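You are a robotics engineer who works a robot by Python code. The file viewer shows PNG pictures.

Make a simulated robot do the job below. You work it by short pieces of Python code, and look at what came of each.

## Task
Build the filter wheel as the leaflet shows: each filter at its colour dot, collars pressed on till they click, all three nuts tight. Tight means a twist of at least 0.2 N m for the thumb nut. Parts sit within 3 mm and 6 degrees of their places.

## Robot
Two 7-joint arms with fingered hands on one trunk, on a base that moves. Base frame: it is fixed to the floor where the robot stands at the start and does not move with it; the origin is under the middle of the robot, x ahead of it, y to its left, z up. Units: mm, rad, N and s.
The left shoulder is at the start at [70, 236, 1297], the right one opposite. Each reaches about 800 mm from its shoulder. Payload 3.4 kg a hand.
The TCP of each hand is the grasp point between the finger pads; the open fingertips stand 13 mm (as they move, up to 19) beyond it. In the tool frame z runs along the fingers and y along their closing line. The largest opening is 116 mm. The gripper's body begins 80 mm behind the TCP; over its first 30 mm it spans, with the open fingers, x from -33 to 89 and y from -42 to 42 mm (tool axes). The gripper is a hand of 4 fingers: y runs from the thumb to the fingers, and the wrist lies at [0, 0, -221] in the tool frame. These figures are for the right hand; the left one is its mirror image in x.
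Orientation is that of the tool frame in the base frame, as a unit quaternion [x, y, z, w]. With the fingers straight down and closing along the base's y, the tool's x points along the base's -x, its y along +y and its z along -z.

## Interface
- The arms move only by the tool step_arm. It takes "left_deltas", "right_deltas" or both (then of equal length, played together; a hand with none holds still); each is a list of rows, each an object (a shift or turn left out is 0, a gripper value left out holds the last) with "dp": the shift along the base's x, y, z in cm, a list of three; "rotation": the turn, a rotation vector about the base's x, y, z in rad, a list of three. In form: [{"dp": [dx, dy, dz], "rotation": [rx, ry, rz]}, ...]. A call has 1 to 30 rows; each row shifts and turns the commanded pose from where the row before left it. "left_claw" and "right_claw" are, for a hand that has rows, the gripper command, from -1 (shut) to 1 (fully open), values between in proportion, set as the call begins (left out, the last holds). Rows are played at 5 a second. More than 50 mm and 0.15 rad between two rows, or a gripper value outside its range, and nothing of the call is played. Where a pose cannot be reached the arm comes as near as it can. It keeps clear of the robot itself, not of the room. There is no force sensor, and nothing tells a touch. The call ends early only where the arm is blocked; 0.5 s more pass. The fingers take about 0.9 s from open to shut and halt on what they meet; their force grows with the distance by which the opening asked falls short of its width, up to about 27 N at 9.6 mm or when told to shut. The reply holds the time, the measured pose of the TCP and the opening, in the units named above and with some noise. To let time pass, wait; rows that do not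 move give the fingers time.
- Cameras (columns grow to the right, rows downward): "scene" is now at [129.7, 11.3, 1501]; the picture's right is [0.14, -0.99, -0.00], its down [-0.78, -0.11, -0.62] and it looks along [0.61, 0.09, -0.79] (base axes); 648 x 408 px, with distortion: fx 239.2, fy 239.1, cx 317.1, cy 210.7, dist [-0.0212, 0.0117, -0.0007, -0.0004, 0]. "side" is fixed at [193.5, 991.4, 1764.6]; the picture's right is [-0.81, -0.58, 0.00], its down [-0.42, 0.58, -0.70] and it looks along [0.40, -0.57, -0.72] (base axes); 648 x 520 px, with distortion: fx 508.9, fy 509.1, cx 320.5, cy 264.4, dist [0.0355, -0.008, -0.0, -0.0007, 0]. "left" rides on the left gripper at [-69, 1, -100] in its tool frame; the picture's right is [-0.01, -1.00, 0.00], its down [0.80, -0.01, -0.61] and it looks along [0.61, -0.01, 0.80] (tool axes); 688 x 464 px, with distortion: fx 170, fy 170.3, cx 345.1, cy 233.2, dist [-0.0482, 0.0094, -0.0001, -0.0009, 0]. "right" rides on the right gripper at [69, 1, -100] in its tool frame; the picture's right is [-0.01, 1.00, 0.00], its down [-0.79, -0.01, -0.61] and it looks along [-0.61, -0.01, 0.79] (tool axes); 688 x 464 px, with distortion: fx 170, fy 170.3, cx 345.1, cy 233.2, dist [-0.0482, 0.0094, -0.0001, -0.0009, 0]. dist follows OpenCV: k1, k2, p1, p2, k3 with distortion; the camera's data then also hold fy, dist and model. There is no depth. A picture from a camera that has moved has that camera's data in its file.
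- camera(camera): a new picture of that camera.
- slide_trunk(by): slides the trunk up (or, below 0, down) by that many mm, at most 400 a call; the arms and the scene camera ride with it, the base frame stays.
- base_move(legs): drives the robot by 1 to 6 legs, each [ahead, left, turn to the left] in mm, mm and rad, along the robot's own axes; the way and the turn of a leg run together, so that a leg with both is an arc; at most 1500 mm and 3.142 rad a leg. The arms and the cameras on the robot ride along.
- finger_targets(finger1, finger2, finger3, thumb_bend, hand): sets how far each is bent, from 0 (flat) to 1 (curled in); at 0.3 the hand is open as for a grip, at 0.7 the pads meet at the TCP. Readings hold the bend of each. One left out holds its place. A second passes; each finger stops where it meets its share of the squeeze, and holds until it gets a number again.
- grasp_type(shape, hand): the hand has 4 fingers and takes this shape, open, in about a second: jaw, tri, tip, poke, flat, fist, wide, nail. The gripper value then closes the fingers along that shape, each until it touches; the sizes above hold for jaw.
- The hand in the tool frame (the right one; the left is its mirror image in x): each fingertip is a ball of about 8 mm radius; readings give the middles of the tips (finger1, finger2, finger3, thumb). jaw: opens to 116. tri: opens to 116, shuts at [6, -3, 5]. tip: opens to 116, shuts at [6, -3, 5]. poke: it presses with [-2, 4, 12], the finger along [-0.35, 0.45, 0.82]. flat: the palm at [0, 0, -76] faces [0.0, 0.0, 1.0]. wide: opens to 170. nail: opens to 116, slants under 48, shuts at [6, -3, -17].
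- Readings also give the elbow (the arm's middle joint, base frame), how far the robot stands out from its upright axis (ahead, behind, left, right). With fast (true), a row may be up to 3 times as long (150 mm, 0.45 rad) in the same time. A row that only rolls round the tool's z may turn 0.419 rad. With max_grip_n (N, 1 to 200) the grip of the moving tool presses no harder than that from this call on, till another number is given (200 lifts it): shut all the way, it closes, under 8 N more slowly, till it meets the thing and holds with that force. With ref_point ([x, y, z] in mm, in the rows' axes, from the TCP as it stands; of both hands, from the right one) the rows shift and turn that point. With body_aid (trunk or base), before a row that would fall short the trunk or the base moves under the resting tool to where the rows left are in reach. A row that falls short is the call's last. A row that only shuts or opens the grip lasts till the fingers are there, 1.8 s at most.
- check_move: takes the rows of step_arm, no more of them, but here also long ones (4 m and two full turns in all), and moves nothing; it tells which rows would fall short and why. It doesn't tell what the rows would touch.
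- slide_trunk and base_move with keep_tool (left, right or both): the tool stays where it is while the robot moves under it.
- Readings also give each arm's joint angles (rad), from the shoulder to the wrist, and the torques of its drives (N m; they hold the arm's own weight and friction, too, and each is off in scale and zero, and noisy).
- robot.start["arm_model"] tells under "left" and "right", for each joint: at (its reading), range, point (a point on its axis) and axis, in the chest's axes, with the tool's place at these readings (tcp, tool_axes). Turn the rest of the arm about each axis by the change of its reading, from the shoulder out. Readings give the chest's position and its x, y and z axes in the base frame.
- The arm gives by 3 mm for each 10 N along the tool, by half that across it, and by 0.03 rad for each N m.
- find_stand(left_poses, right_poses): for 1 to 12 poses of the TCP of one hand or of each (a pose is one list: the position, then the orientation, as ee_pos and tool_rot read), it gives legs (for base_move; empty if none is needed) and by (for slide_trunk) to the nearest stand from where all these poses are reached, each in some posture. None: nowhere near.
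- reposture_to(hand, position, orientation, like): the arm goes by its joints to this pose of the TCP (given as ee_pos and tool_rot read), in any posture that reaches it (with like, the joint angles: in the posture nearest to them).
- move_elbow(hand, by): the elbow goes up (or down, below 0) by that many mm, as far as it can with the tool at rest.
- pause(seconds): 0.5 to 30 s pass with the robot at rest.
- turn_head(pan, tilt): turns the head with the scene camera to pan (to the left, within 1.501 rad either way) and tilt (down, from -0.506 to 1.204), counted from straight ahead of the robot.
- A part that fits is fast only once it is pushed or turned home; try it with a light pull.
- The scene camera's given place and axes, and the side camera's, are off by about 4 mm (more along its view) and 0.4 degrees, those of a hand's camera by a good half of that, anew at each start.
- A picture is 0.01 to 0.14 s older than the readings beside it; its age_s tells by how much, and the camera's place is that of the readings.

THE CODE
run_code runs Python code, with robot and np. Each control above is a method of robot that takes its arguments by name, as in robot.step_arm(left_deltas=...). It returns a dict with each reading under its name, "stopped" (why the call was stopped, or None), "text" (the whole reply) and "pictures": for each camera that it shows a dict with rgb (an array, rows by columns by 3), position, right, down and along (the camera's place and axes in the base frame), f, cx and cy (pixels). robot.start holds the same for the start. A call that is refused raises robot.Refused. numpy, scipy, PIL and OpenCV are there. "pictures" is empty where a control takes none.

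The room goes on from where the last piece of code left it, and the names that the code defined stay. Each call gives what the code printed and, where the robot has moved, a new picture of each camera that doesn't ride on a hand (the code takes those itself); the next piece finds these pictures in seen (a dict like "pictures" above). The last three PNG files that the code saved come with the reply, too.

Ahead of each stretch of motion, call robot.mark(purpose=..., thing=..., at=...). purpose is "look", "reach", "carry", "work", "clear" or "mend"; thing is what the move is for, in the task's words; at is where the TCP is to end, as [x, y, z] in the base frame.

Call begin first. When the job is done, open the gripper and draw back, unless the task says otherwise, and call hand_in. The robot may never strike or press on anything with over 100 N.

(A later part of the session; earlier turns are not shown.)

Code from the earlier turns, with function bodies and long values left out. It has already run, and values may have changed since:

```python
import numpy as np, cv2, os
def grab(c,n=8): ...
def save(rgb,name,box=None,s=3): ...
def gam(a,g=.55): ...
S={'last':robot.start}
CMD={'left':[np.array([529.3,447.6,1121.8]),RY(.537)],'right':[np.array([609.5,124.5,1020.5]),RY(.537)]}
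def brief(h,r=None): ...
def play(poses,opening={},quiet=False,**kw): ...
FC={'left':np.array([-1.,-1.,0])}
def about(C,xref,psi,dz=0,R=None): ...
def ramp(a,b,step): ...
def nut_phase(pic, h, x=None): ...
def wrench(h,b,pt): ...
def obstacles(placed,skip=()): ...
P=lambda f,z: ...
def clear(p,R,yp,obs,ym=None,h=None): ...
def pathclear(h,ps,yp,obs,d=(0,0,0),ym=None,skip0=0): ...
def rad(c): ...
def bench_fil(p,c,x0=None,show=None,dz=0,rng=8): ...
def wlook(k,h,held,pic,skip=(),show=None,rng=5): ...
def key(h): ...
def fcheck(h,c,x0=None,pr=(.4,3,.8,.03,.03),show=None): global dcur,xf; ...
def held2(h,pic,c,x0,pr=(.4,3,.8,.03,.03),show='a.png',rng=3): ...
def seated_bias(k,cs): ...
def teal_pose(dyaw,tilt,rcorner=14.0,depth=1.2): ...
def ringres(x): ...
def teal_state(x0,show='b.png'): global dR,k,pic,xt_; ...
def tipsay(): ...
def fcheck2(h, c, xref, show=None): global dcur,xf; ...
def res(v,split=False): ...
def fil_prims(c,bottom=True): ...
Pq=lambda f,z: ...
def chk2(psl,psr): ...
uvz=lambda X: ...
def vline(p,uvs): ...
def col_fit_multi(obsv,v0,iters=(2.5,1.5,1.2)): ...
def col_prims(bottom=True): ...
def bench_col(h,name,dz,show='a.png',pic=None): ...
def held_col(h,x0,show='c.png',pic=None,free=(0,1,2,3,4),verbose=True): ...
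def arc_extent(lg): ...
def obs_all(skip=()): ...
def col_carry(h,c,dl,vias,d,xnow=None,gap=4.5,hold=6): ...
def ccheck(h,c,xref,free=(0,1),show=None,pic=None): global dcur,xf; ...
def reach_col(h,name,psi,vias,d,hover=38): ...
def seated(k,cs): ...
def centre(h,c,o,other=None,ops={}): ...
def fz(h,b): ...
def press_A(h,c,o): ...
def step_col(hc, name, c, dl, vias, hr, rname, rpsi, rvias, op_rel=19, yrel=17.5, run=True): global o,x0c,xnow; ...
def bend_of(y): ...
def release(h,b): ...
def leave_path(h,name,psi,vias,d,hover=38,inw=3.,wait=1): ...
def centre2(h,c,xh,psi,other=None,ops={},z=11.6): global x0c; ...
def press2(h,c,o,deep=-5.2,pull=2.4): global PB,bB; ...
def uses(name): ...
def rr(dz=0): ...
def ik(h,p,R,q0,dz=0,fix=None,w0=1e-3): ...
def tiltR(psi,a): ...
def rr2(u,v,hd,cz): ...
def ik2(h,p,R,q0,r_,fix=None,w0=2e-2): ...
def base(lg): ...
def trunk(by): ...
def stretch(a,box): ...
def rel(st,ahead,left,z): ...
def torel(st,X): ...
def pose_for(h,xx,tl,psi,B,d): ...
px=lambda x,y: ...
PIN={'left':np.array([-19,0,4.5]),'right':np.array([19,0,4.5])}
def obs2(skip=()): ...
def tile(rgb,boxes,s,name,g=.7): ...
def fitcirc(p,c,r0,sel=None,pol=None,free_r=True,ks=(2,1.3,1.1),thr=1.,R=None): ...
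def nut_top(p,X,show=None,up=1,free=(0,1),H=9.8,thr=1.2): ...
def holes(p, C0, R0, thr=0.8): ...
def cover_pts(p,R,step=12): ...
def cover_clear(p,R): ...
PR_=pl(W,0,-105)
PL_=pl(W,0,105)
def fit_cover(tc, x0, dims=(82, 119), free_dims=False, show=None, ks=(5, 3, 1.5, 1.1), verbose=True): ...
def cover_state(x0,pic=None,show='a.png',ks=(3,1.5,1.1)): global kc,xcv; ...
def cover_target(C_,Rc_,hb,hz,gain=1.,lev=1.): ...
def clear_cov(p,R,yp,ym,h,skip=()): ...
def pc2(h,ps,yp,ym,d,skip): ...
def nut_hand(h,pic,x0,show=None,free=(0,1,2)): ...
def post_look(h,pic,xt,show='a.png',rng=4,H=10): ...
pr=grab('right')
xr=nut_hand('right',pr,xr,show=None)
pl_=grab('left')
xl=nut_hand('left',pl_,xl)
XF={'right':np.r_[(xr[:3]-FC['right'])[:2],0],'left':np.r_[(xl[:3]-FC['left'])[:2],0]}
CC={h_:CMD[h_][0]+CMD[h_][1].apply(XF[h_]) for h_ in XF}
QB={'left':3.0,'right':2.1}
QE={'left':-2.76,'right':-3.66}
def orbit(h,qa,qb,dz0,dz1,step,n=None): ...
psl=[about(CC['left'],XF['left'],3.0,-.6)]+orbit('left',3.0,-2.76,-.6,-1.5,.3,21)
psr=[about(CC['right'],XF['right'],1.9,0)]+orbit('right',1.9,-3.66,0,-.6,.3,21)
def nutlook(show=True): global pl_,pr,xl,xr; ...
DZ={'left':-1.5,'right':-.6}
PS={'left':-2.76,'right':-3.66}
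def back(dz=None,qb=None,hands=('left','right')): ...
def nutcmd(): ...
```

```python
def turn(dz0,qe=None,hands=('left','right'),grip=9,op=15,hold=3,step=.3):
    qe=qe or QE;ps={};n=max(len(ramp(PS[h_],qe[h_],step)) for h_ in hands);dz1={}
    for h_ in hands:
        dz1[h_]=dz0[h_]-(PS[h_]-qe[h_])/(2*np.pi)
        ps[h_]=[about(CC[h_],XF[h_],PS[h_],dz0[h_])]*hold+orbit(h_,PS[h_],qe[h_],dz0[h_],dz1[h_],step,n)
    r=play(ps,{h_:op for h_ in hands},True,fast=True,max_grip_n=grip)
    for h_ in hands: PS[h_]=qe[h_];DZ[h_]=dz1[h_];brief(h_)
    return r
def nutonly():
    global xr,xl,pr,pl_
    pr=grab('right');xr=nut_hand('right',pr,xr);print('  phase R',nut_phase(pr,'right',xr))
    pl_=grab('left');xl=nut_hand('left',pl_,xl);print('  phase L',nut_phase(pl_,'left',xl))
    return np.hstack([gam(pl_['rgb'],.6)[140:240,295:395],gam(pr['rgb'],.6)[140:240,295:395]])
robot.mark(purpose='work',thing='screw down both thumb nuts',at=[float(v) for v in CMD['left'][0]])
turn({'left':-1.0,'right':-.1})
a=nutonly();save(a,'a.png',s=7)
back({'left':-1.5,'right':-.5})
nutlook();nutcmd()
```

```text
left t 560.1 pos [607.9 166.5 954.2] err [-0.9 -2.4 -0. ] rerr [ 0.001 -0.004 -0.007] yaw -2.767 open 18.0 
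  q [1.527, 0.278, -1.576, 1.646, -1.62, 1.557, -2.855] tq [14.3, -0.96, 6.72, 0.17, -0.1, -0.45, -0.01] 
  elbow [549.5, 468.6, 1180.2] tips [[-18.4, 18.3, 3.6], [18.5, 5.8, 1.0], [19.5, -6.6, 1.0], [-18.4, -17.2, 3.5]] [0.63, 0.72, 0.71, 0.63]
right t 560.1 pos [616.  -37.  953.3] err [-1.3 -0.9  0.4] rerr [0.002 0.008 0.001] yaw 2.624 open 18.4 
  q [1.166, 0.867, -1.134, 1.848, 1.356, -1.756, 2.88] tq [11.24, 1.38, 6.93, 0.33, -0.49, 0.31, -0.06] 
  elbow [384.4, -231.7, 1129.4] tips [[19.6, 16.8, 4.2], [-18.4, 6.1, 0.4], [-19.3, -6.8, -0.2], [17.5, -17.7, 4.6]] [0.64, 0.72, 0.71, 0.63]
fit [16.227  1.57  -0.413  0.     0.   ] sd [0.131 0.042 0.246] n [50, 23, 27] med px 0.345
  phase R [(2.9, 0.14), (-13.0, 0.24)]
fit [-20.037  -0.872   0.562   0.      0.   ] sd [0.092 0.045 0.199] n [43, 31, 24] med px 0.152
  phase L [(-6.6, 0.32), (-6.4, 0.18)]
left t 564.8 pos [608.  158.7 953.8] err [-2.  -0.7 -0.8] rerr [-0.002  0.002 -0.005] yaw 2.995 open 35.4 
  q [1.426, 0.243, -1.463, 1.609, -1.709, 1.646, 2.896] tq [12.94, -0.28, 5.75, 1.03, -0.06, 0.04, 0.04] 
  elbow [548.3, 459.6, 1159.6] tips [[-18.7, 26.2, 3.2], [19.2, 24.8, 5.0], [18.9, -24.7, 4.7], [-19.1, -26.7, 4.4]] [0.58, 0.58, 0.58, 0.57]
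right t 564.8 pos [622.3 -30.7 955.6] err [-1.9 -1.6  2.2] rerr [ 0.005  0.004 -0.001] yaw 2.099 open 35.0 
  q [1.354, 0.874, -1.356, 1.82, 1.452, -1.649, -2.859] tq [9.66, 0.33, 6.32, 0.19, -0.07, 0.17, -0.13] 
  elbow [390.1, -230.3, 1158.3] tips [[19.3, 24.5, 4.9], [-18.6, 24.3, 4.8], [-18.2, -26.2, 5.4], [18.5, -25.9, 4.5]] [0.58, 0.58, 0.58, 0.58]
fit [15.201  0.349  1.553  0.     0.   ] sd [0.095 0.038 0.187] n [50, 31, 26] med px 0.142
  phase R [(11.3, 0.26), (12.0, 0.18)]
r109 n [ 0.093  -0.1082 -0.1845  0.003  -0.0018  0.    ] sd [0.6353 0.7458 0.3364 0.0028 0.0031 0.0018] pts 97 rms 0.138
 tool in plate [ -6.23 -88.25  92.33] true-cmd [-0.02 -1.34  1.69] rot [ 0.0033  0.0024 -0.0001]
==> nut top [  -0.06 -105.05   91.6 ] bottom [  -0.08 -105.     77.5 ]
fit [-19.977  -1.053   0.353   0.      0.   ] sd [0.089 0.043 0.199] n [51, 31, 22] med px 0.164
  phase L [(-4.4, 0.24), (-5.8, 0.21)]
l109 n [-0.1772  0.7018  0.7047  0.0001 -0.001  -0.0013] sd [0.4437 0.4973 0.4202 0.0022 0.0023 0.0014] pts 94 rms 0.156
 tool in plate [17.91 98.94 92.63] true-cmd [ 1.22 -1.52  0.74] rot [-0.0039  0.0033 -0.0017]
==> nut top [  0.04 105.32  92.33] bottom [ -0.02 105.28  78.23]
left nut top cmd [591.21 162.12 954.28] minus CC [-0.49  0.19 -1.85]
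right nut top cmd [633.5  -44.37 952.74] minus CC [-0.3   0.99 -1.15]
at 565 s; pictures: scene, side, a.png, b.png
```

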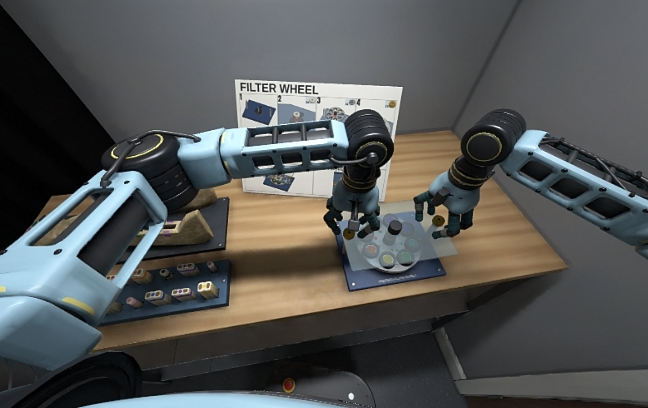

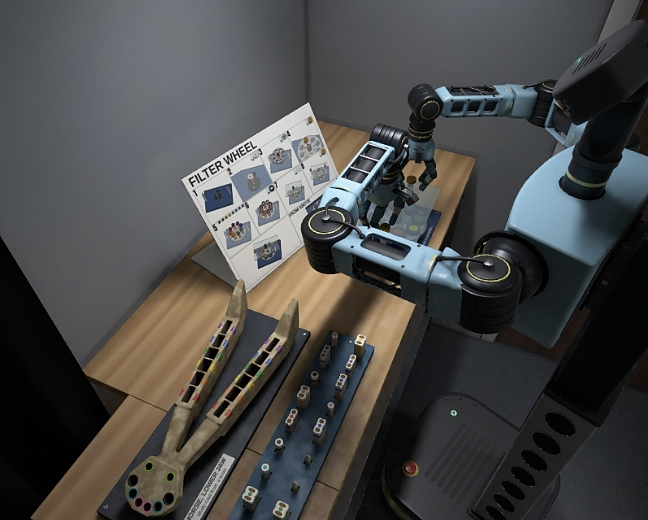

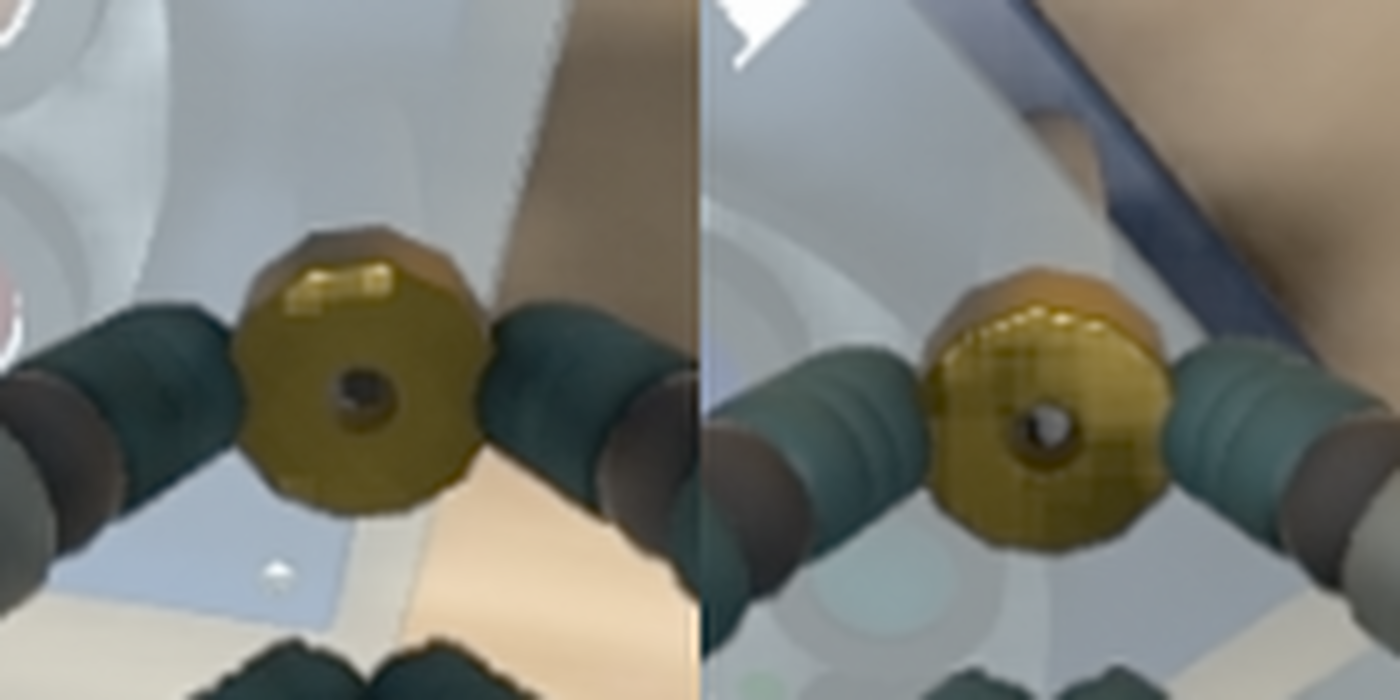

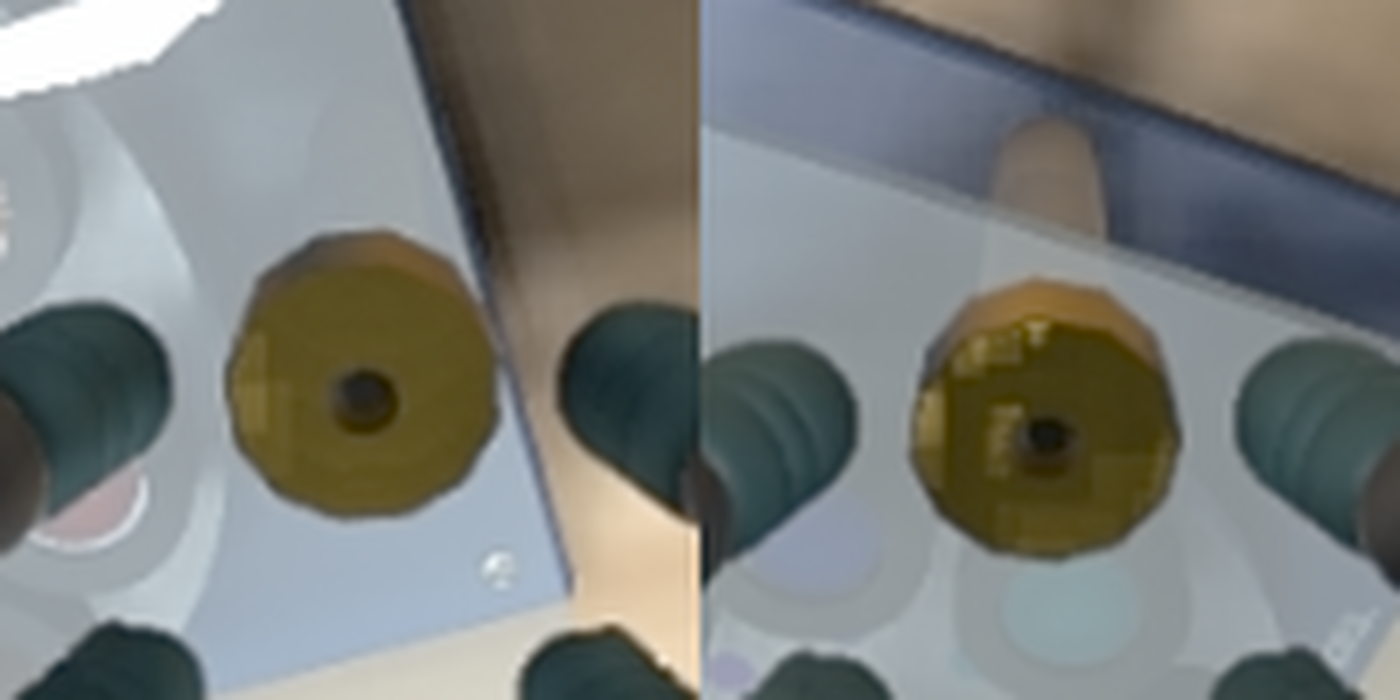

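```python
PS['right']=1.9
turn({'left':-1.5,'right':-.8},hold=4)
a=nutonly();save(a,'a.png',s=7)
print(PS,DZ)
```

```text
left t 571.3 pos [606.1 169.  955.9] err [-2.7  0.1  2.2] rerr [ 0.     0.    -0.003] yaw -2.763 open 18.7 
  q [1.531, 0.281, -1.576, 1.651, -1.616, 1.557, -2.848] tq [14.11, -0.47, 6.17, 0.99, 0.55, 0.21, 0.0] 
  elbow [546.9, 470.9, 1183.9] tips [[-18.5, 19.0, 5.6], [18.8, 7.3, 0.9], [19.0, -6.0, 2.1], [-19.4, -17.6, 3.5]] [0.63, 0.71, 0.72, 0.63]
right t 571.3 pos [615.3 -36.4 953.7] err [-2.  -0.3  1.5] rerr [-0.002  0.009  0.005] yaw 2.628 open 18.4 
  q [1.157, 0.862, -1.122, 1.852, 1.349, -1.768, 2.878] tq [10.23, 3.1, 6.56, 0.35, -0.55, -0.28, -0.07] 
  elbow [384.0, -228.4, 1126.6] tips [[18.4, 17.1, 3.3], [-18.2, 6.9, 0.9], [-19.1, -7.1, 0.2], [18.3, -16.6, 3.0]] [0.64, 0.71, 0.72, 0.63]
fit [16.292  0.562  1.241  0.     0.   ] sd [0.11  0.05  0.216] n [45, 31, 28] med px 0.199
  phase R [(-8.2, 0.22), (-8.6, 0.2)]
fit [-19.808  -0.758   1.524   0.      0.   ] sd [0.092 0.044 0.21 ] n [43, 31, 26] med px 0.154
  phase L [(13.7, 0.24), (14.3, 0.22)]
{'left': -2.76, 'right': -3.66} {'left': -2.416732472209317, 'right': -1.6849014835909384}
at 571 s; pictures: scene, side, a.png
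```

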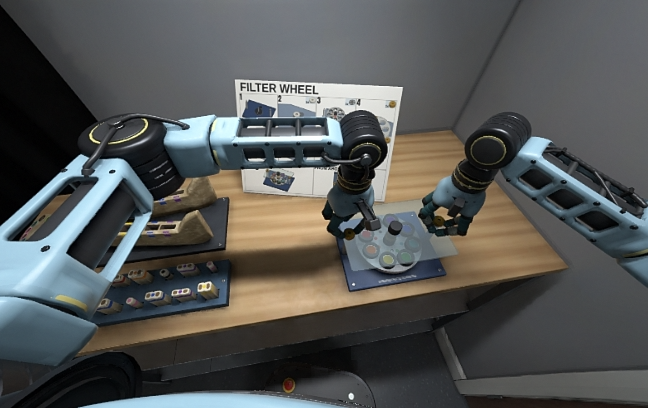

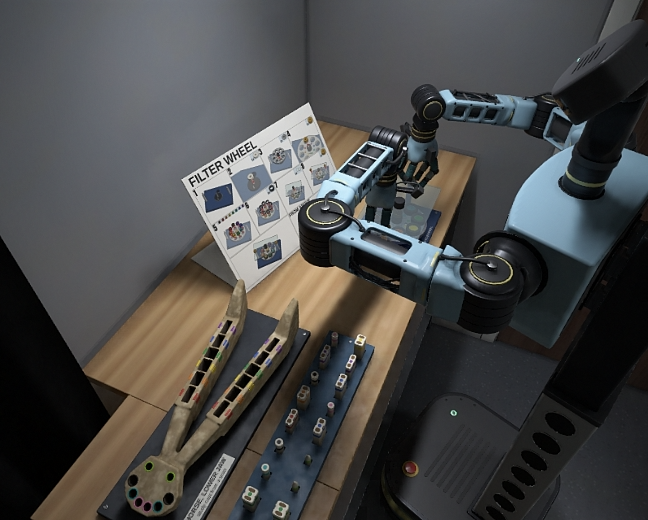

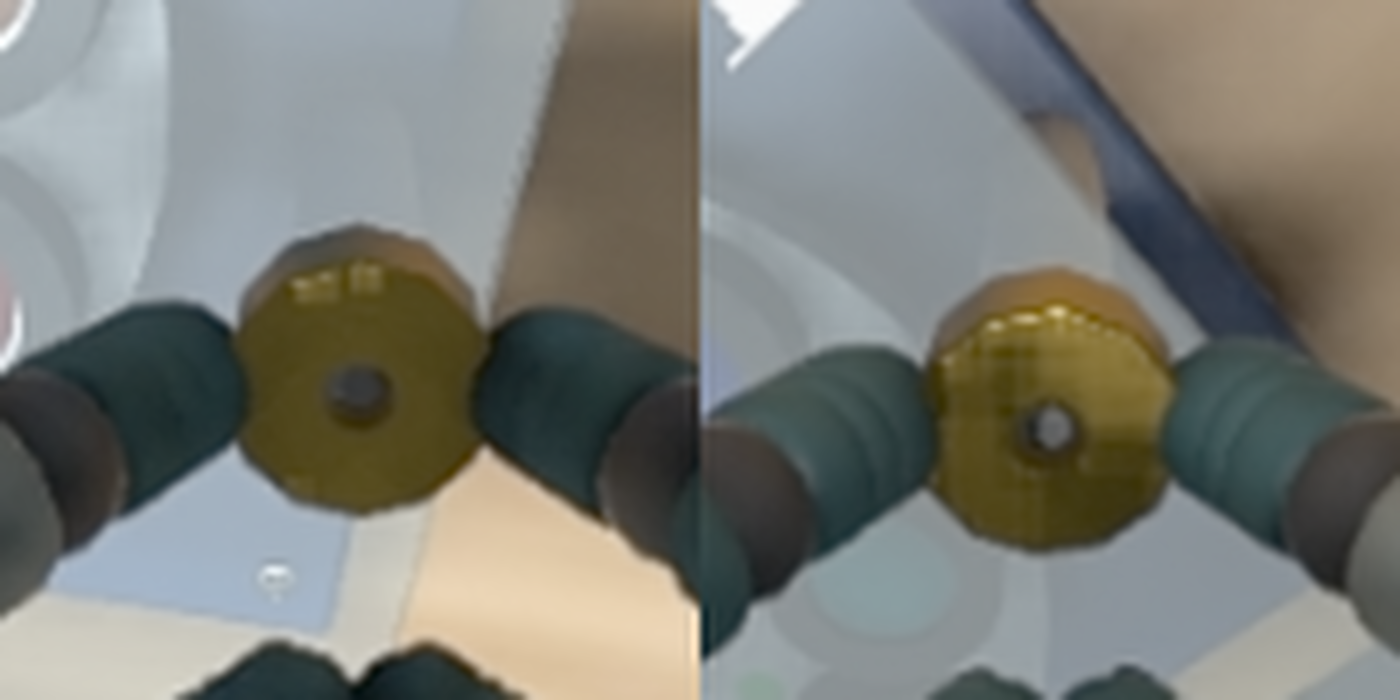

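```python
back({'left':-2.7,'right':-1.7},{'left':2.82,'right':1.79})
nutlook();nutcmd()
B0={h_:np.array(S['last'][h_+'_joint torques']) for h_ in('left','right')}
```

```text
left t 575.8 pos [607.9 155.1 956. ] err [-1.3 -1.1  2.6] rerr [-0.006  0.001 -0.004] yaw 2.816 open 35.7 
  q [1.44, 0.236, -1.468, 1.606, -1.696, 1.641, 2.719] tq [13.79, -1.01, 5.56, 0.35, 0.06, 0.04, 0.04] 
  elbow [547.3, 455.8, 1158.7] tips [[-18.3, 26.3, 4.9], [19.0, 24.9, 4.0], [18.4, -25.3, 4.9], [-19.1, -25.7, 4.1]] [0.58, 0.58, 0.58, 0.57]
right t 575.8 pos [628.5 -27.5 953.4] err [-1.1 -0.6  1.2] rerr [ 0.005  0.003 -0.001] yaw 1.789 open 34.8 
  q [1.346, 0.852, -1.339, 1.796, 1.445, -1.662, -2.553] tq [10.34, 0.6, 6.58, 0.04, 0.05, -0.03, -0.18] 
  elbow [394.3, -228.2, 1152.6] tips [[18.3, 26.1, 5.2], [-19.1, 25.3, 4.2], [-18.9, -25.1, 4.9], [18.2, -26.3, 4.8]] [0.58, 0.58, 0.58, 0.58]
fit [15.679  0.506  1.108  0.     0.   ] sd [0.102 0.036 0.187] n [51, 31, 25] med px 0.145
  phase R [(3.9, 0.26), (4.2, 0.14)]
r110 n [-0.3671  0.6085  0.5     0.0021  0.002   0.0013] sd [0.4379 0.9542 0.4783 0.0049 0.0021 0.0012] pts 92 rms 0.129
 tool in plate [ -0.46 -86.69  91.64] true-cmd [-0.09 -0.85  2.19] rot [0.0014 0.0071 0.0014]
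==> nut top [   0.17 -105.06   91.37] bottom [   0.07 -105.02   77.27]
fit [-19.937  -0.797   2.078   0.      0.   ] sd [0.083 0.038 0.186] n [51, 31, 19] med px 0.121
  phase L [(2.8, 0.23), (4.3, 0.15)]
l110 n [ 0.2961 -0.4051 -1.2189  0.0007  0.0017 -0.0003] sd [0.5753 0.5773 0.4525 0.0026 0.0028 0.0016] pts 70 rms 0.193
 tool in plate [16.53 96.03 93.73] true-cmd [ 1.19 -1.42  3.05] rot [-0.0054  0.0039 -0.0007]
==> nut top [ -0.02 105.24  91.69] bottom [ -0.09 105.18  77.59]
left nut top cmd [591.2  161.95 951.35] minus CC [-0.49  0.02 -4.78]
right nut top cmd [633.76 -44.83 951.98] minus CC [-0.04  0.53 -1.91]
at 576 s; pictures: scene, side, b.png
```

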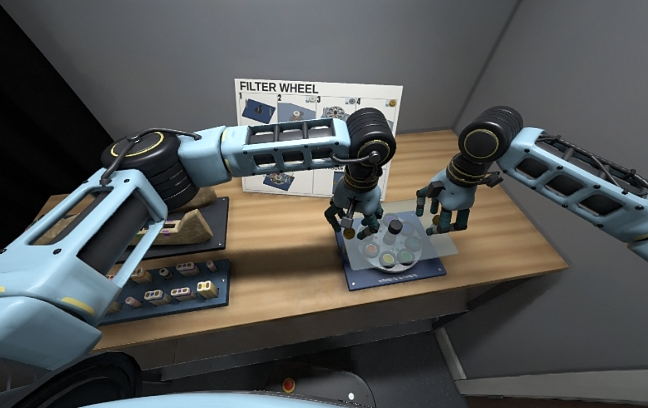

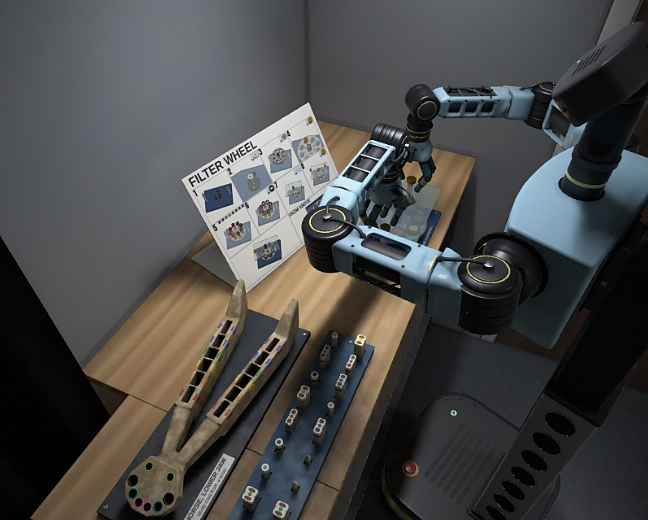

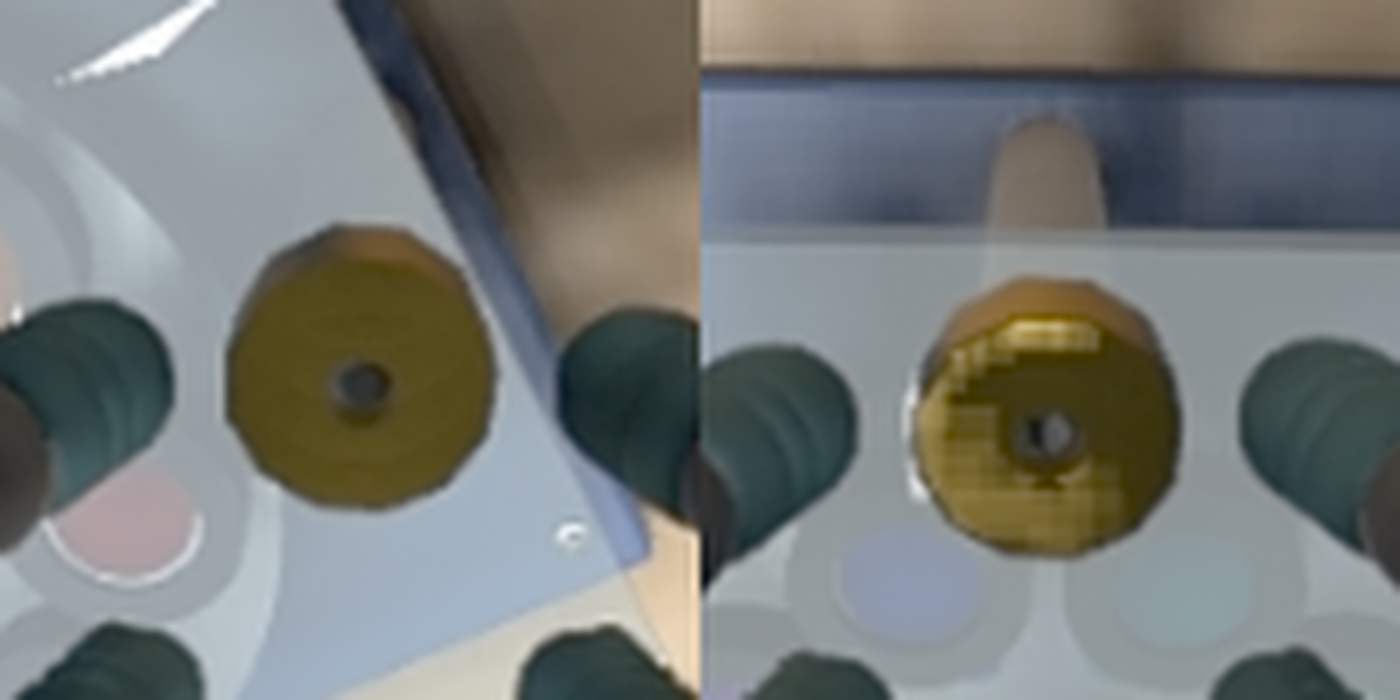

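```python
robot.mark(purpose='work',thing='tighten both thumb nuts',at=[float(v) for v in CMD['left'][0]])
LOG=[]
def tw(hands=('left','right')):
    r=S['last'];LOG.append((dict(PS),{h_:(np.array(r[h_+'_joint angles']),np.array(r[h_+'_joint torques'])) for h_ in('left','right')}))
    for h_ in hands: print(h_,round(PS[h_],2),end='');wrench(h_,B0[h_],PIN[h_])
turn({'left':-3.8,'right':-1.8},{'left':2.82-3.14,'right':1.79-3.14},grip=22,op=0,hold=4,step=.27)
tw();a=nutonly();save(a,'a.png',s=7)
```

```text
left t 579.9 pos [573.3 166.6 955.3] err [-0.9 -1.1  3.5] rerr [ 0.009  0.005 -0.003] yaw -0.323 open 16.6 
  q [1.501, 0.286, -1.55, 1.763, -1.634, 1.592, -0.304] tq [13.38, -0.21, 6.09, 0.87, 0.15, -0.07, -0.03] 
  elbow [547.3, 470.6, 1173.4] tips [[-19.1, 16.9, 3.8], [18.7, 7.2, 3.1], [18.8, -2.7, 3.3], [-19.3, -18.3, 3.7]] [0.64, 0.71, 0.72, 0.62]
right t 579.9 pos [635.8 -63.6 954.2] err [-2.2  0.2  2.6] rerr [ 0.002 -0.001 -0.003] yaw -1.353 open 16.5 
  q [1.244, 0.894, -1.21, 1.751, 1.388, -1.703, 0.475] tq [11.59, 3.22, 7.98, -0.47, -1.02, 0.23, -0.01] 
  elbow [380.7, -235.1, 1139.8] tips [[19.3, 16.7, 3.5], [-19.1, 7.5, 1.6], [-19.7, -3.0, 1.7], [18.0, -17.1, 3.3]] [0.64, 0.71, 0.73, 0.62]
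left -0.32  force on hand (tool) [-0.2  0.5  0.2] twist on nut 0.06 tq7 -0.03
right -1.35  force on hand (tool) [ 3.9 -3.   1.6] twist on nut 0.113 tq7 -0.01
fit [16.384  0.936  1.232  0.     0.   ] sd [0.101 0.045 0.208] n [45, 31, 28] med px 0.164
  phase R [(-7.0, 0.25), (-7.8, 0.2)]
fit [-20.27   -1.608   0.891   0.      0.   ] sd [0.098 0.051 0.222] n [45, 31, 28] med px 0.203
  phase L [(-11.8, 0.25), (-14.5, 0.2)]
at 580 s; pictures: scene, side, a.png
```

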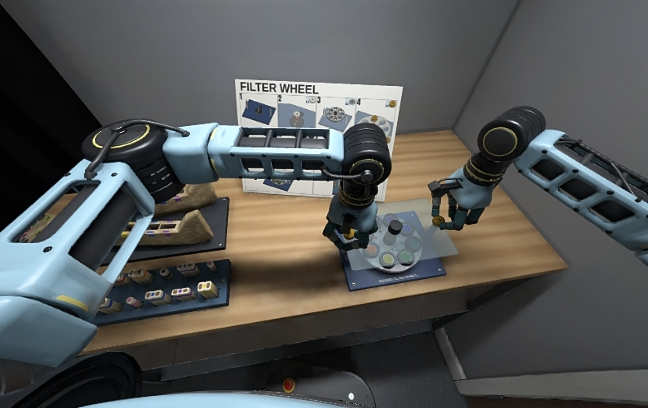

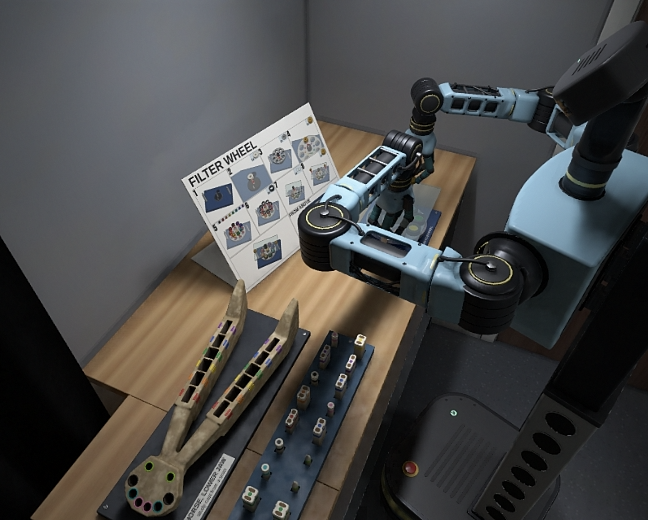

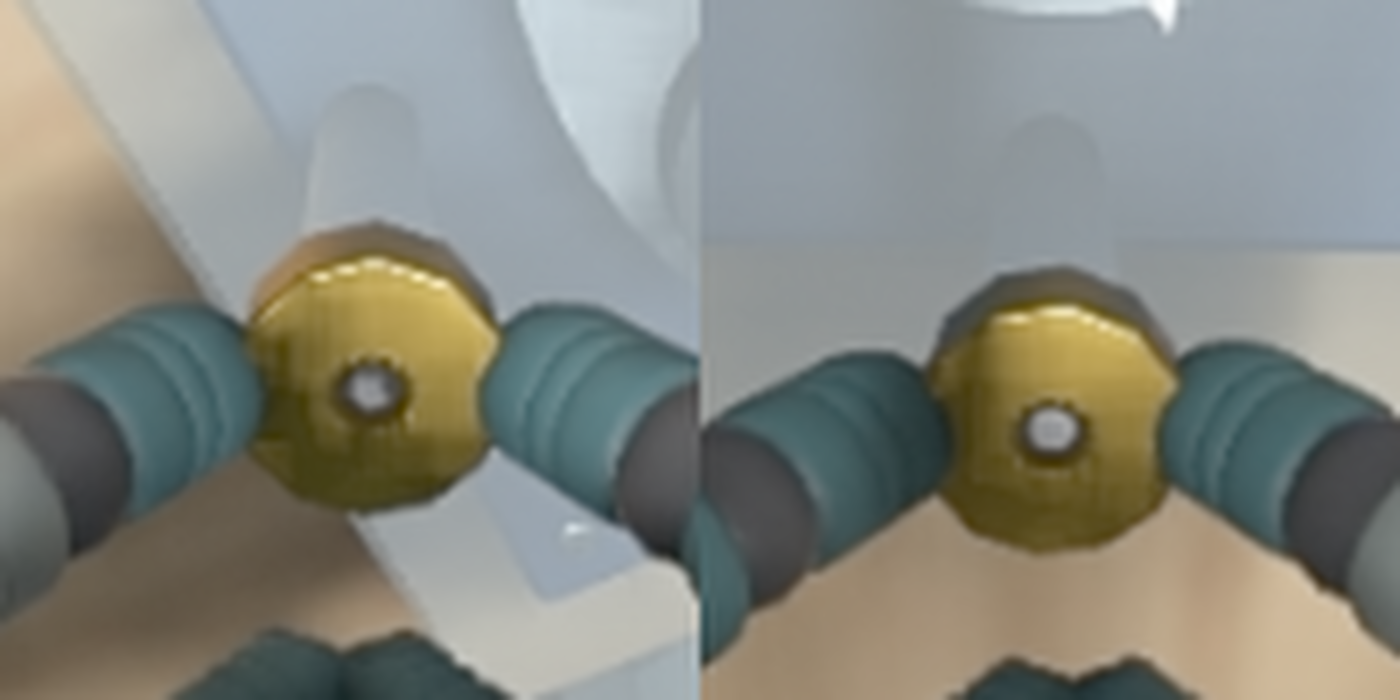

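```python
def more(da,hands=('left','right'),step=.22):
    ps={};n=max(len(ramp(0,da[h_],step)) for h_ in hands)
    for h_ in hands:
        dz1=DZ[h_]-da[h_]/(2*np.pi)*.9;ps[h_]=orbit(h_,PS[h_],PS[h_]-da[h_],DZ[h_],dz1,step,n);DZ[h_]=dz1;PS[h_]-=da[h_]
    r=play(ps,{},True,fast=True)
    for h_ in hands: brief(h_)
    return r
more({'left':1.2,'right':1.1})
tw();a=nutonly();save(a,'a.png',s=7)
```

```text
left t 582.0 pos [589.5 179.1 955.4] err [-1.2 -1.3  3.7] rerr [ 0.007 -0.004 -0.003] yaw -1.523 open 15.7 
  q [1.52, 0.328, -1.566, 1.756, -1.628, 1.573, -1.552] tq [13.14, -0.81, 5.83, 0.63, 0.21, 0.2, -0.02] 
  elbow [546.5, 482.2, 1180.5] tips [[-19.0, 18.4, 4.0], [18.7, 7.2, 3.1], [18.8, -2.7, 3.3], [-18.2, -16.7, 3.6]] [0.64, 0.71, 0.73, 0.62]
right t 582.0 pos [616.2 -57.9 953.6] err [-3.1 -0.4  2.2] rerr [-0.     0.006 -0.004] yaw -2.454 open 16.5 
  q [1.197, 0.922, -1.166, 1.836, 1.382, -1.728, 1.623] tq [11.05, 3.42, 7.55, -0.19, -0.88, -0.44, 0.03] 
  elbow [375.4, -237.1, 1135.6] tips [[19.4, 15.8, 4.8], [-19.1, 7.5, 1.6], [-19.7, -3.0, 1.7], [18.0, -16.8, 3.1]] [0.64, 0.71, 0.73, 0.62]
left -1.52  force on hand (tool) [-0.7  0.7  0. ] twist on nut 0.047 tq7 -0.02
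right -2.45  force on hand (tool) [ 1.9 -4.   1.9] twist on nut 0.133 tq7 0.03
fit [16.197  0.301  1.587  0.     0.   ] sd [0.096 0.041 0.196] n [47, 31, 28] med px 0.15
  phase R [(-7.2, 0.23), (-7.6, 0.21)]
fit [-20.141  -0.936   1.076   0.      0.   ] sd [0.095 0.043 0.206] n [46, 31, 27] med px 0.168
  phase L [(-13.5, 0.2), (-13.4, 0.16)]
at 582 s; pictures: scene, side, a.png
```

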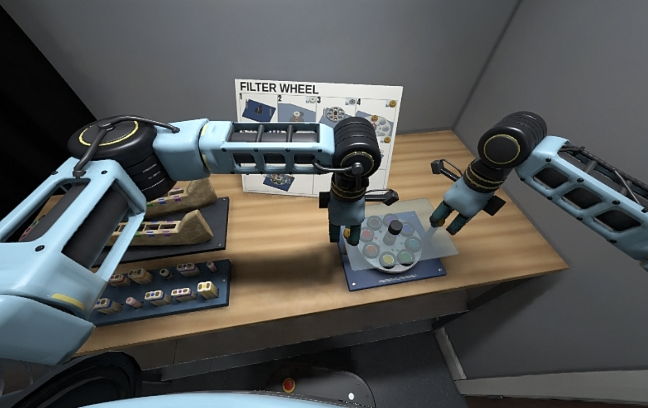

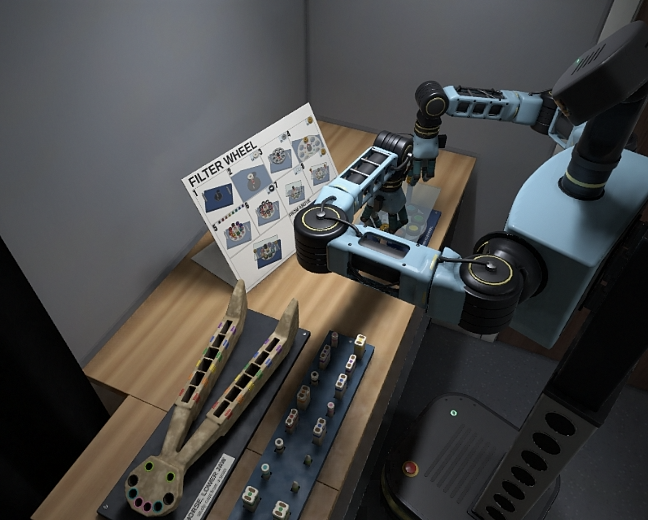

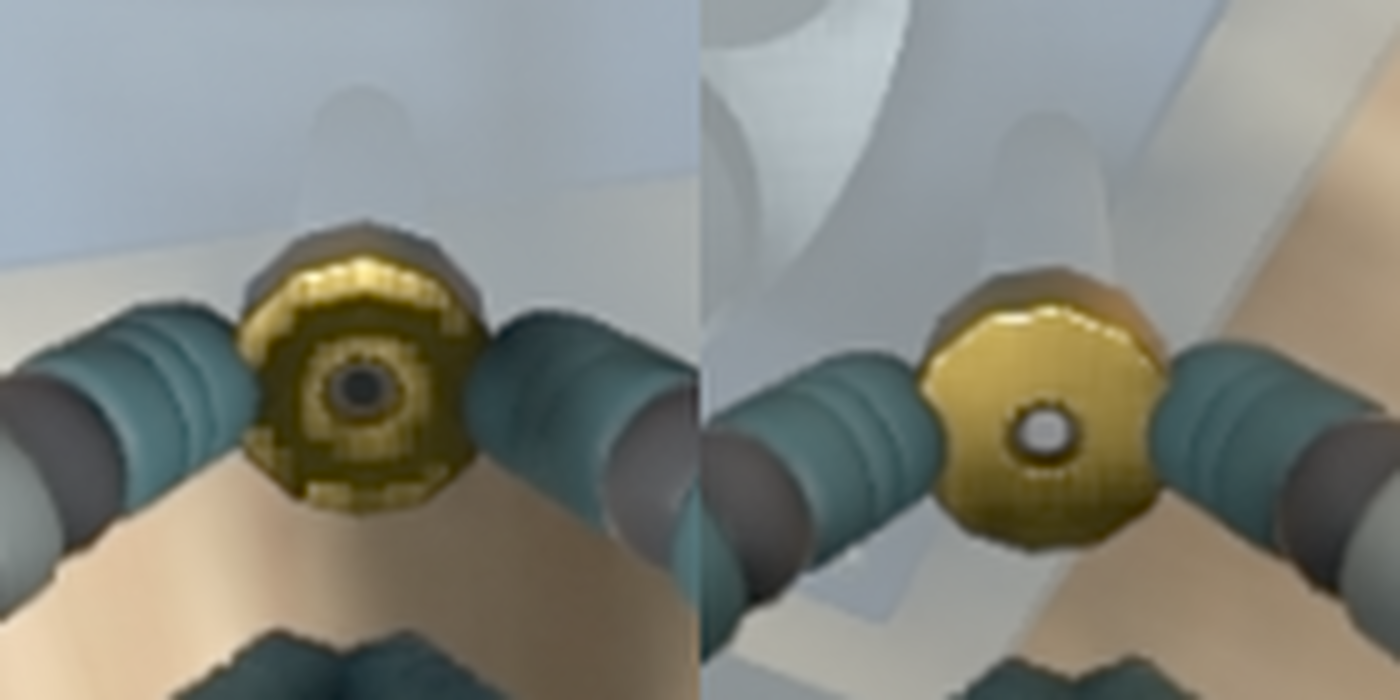

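```python
more({'left':1.24,'right':1.2})
tw();a=nutonly();save(a,'a.png',s=7)
```

```text
left t 585.0 pos [607.5 167.4 954.1] err [-1.3 -1.5  2.6] rerr [-0.002 -0.002 -0.005] yaw -2.765 open 15.9 
  q [1.531, 0.283, -1.574, 1.656, -1.616, 1.555, -2.845] tq [12.95, -0.43, 5.87, 1.07, 0.54, 0.07, -0.01] 
  elbow [547.4, 469.4, 1182.2] tips [[-19.2, 17.5, 4.1], [18.7, 7.2, 3.1], [18.7, -3.8, 2.7], [-18.2, -16.7, 3.6]] [0.64, 0.71, 0.73, 0.62]
right t 585.0 pos [614.2 -35.8 954.4] err [-3.   0.5  3.1] rerr [0.005 0.011 0.001] yaw 2.634 open 16.5 
  q [1.178, 0.871, -1.143, 1.85, 1.368, -1.754, 2.869] tq [12.18, 2.61, 8.12, 0.21, -0.67, -0.21, -0.06] 
  elbow [382.8, -232.1, 1131.0] tips [[19.3, 16.4, 3.7], [-19.1, 7.5, 1.6], [-19.7, -3.0, 1.7], [18.0, -16.8, 3.1]] [0.64, 0.71, 0.73, 0.62]
left -2.76  force on hand (tool) [1.8 0.9 0.2] twist on nut 0.032 tq7 -0.01
right -3.65  force on hand (tool) [-2.4 -1.7  4.1] twist on nut 0.087 tq7 -0.06
fit [15.584  0.345  2.128  0.     0.   ] sd [0.111 0.051 0.215] n [46, 30, 27] med px 0.191
  phase R [(-7.5, 0.18), (-8.9, 0.19)]
fit [-19.783  -1.175   1.265   0.      0.   ] sd [0.089 0.046 0.21 ] n [46, 31, 25] med px 0.15
  phase L [(13.9, 0.24), (13.3, 0.22)]
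at 585 s; pictures: scene, side, a.png
```

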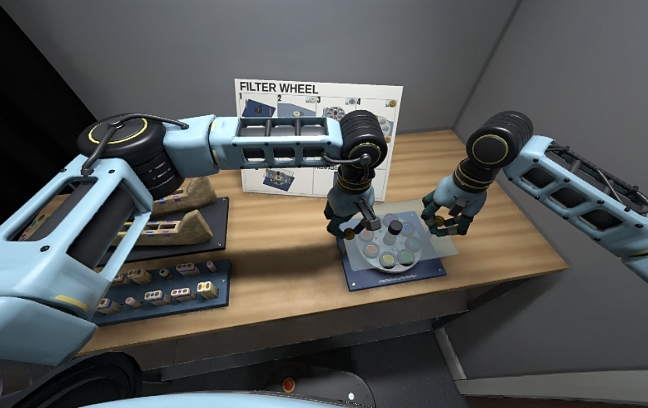

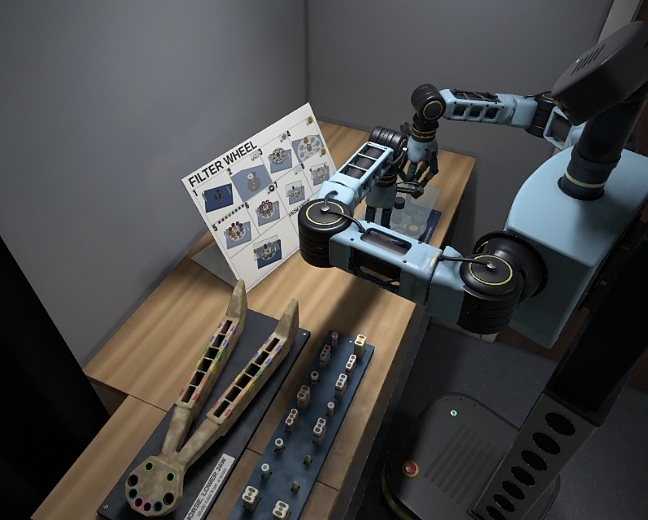

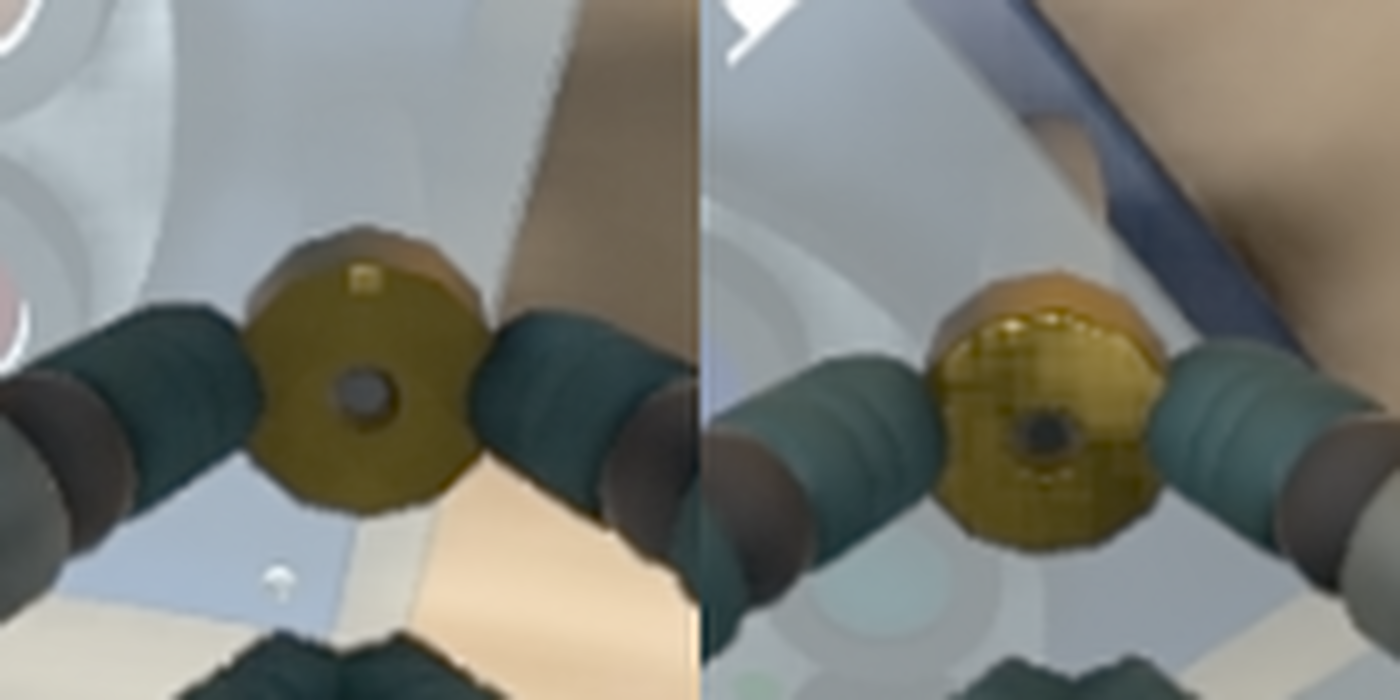

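```python
print(DZ)
back({'left':DZ['left']-.8,'right':DZ['right']-1.0},{'left':2.93,'right':1.87})
nutlook();nutcmd()
B0={h_:np.array(S['last'][h_+'_joint torques']) for h_ in('left','right')}
```

```text
{'left': -4.649250776338353, 'right': -2.6291972535087744}
left t 589.5 pos [607.  157.4 954.1] err [-2.8 -0.7  3.4] rerr [-0.004  0.    -0.003] yaw 2.927 open 35.7 
  q [1.438, 0.239, -1.466, 1.611, -1.698, 1.642, 2.831] tq [13.07, -0.19, 5.62, 0.86, 0.03, -0.02, 0.06] 
  elbow [548.2, 457.7, 1156.4] tips [[-19.6, 26.3, 5.3], [19.1, 25.8, 4.1], [18.9, -25.5, 5.1], [-19.0, -26.1, 4.8]] [0.58, 0.58, 0.58, 0.58]
right t 589.5 pos [624.7 -28.2 955.8] err [-3.4 -0.9  5.5] rerr [0.001 0.004 0.   ] yaw 1.87 open 34.5 
  q [1.363, 0.859, -1.354, 1.805, 1.452, -1.658, -2.63] tq [9.78, 0.12, 6.26, 0.22, -0.02, 0.13, -0.15] 
  elbow [392.0, -228.5, 1157.5] tips [[18.6, 24.7, 3.9], [-19.1, 25.2, 5.4], [-18.5, -25.8, 3.9], [18.3, -24.1, 5.1]] [0.58, 0.58, 0.58, 0.59]
fit [15.239  0.25   2.007  0.     0.   ] sd [0.106 0.041 0.205] n [50, 30, 26] med px 0.151
  phase R [(7.6, 0.25), (8.0, 0.21)]
r111 n [-0.6832  0.3443 -0.4091  0.0043  0.0021  0.0008] sd [0.4742 0.8661 0.3972 0.0043 0.0022 0.0012] pts 98 rms 0.148
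 tool in plate [ -2.32 -87.29  91.84] true-cmd [-0.34 -1.41  4.33] rot [-0.0023  0.0051  0.0015]
==> nut top [  -0.02 -105.09   90.74] bottom [  -0.09 -105.11   76.64]
fit [-18.911  -1.787   1.261   0.      0.   ] sd [0.09  0.041 0.189] n [50, 30, 22] med px 0.133
  phase L [(10.2, 0.23), (9.5, 0.15)]
l111 n [ 0.5679 -0.1493  0.5094 -0.0029 -0.0018 -0.0027] sd [0.504  0.5941 0.4723 0.0025 0.0026 0.0017] pts 78 rms 0.179
 tool in plate [16.22 97.5  91.1 ] true-cmd [ 0.07 -2.    3.16] rot [-0.0086 -0.0005 -0.0017]
==> nut top [  0.11 105.35  89.79] bottom [  0.09 105.23  75.69]
left nut top cmd [592.42 162.64 949.42] minus CC [ 0.72  0.72 -6.71]
right nut top cmd [633.84 -44.34 949.15] minus CC [ 0.04  1.02 -4.74]
at 590 s; pictures: scene, side, b.png
```

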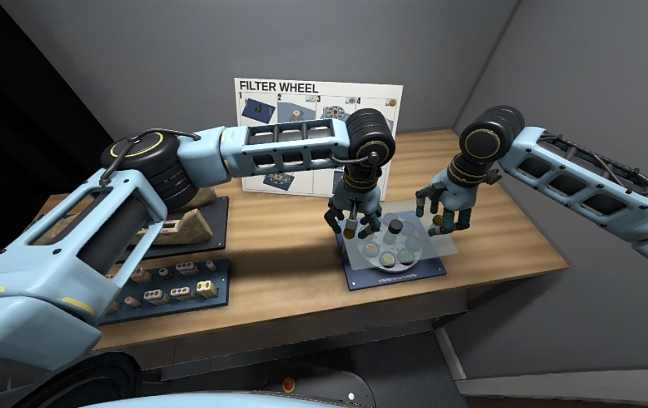

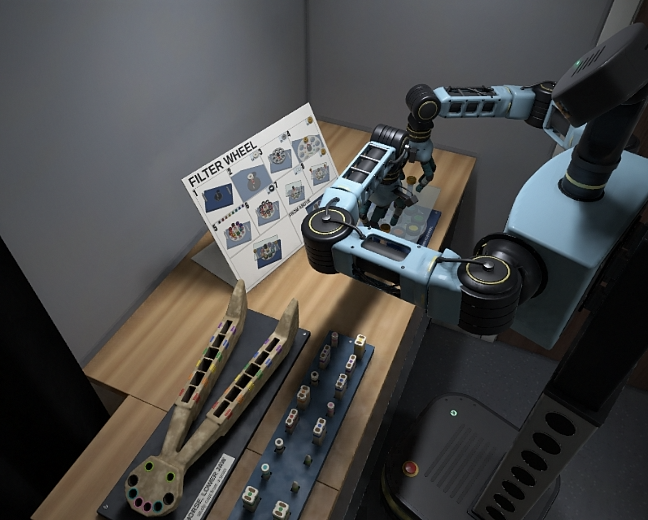

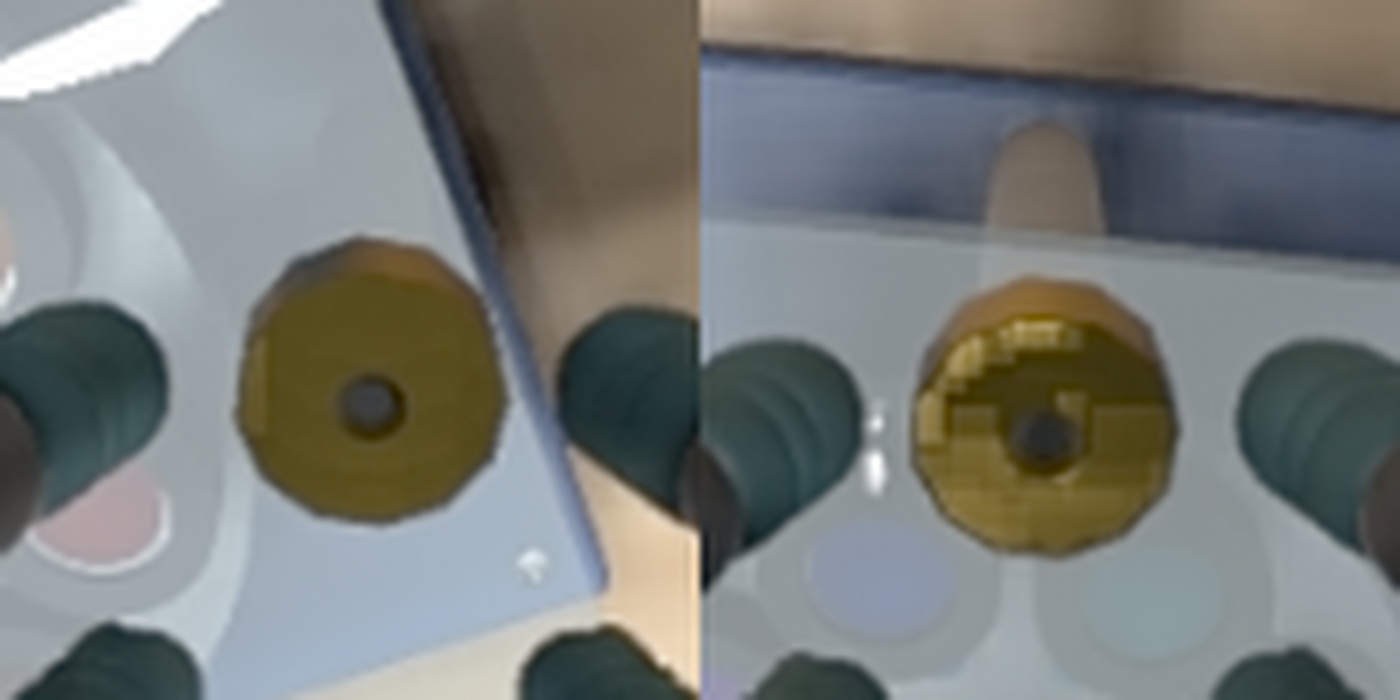

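```python
CC['right']=CC['right']+[0,.6,0];CC['left']=CC['left']+[.4,.4,0]
turn({'left':DZ['left']-1.1,'right':DZ['right']-1.2},{'left':2.93-2.4,'right':1.87-2.4},grip=22,op=0,hold=4,step=.25)
tw();a=nutonly();save(a,'a.png',s=7)
```

```text
left t 593.2 pos [574.4 151.6 951.7] err [-1.8 -1.3  2.5] rerr [ 0.004  0.007 -0.008] yaw 0.522 open 14.3 
  q [1.485, 0.232, -1.539, 1.703, -1.649, 1.595, 0.534] tq [13.51, -1.25, 6.33, 1.27, 0.58, -0.11, -0.03] 
  elbow [549.3, 456.2, 1170.3] tips [[-18.9, 17.3, 3.9], [18.5, 5.6, 4.1], [19.1, -4.1, 4.1], [-19.4, -17.4, 3.6]] [0.64, 0.71, 0.72, 0.62]
right t 593.2 pos [646.8 -54.7 953.1] err [-3.4 -0.5  4.4] rerr [ 0.007  0.002 -0.002] yaw -0.532 open 13.8 
  q [1.283, 0.85, -1.251, 1.695, 1.398, -1.686, -0.351] tq [11.76, 2.43, 7.66, -0.65, -1.44, 0.85, -0.04] 
  elbow [395.4, -222.9, 1146.9] tips [[19.5, 17.5, 3.7], [-18.7, 3.3, 4.0], [-19.1, -6.3, 4.7], [19.3, -16.0, 3.2]] [0.63, 0.72, 0.71, 0.63]
left 0.53  force on hand (tool) [-2.4 -0.8  2.5] twist on nut 0.105 tq7 -0.03
right -0.53  force on hand (tool) [ 7.  -0.7  1.1] twist on nut 0.097 tq7 -0.04
fit [16.028  1.694  1.122  0.     0.   ] sd [0.097 0.043 0.196] n [48, 31, 27] med px 0.145
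  phase R [(-7.0, 0.23), (-8.4, 0.19)]
fit [-19.469  -1.367  -0.079   0.      0.   ] sd [0.103 0.056 0.223] n [46, 30, 28] med px 0.236
  phase L [(10.8, 0.25), (11.2, 0.23)]
at 593 s; pictures: scene, side, a.png
```

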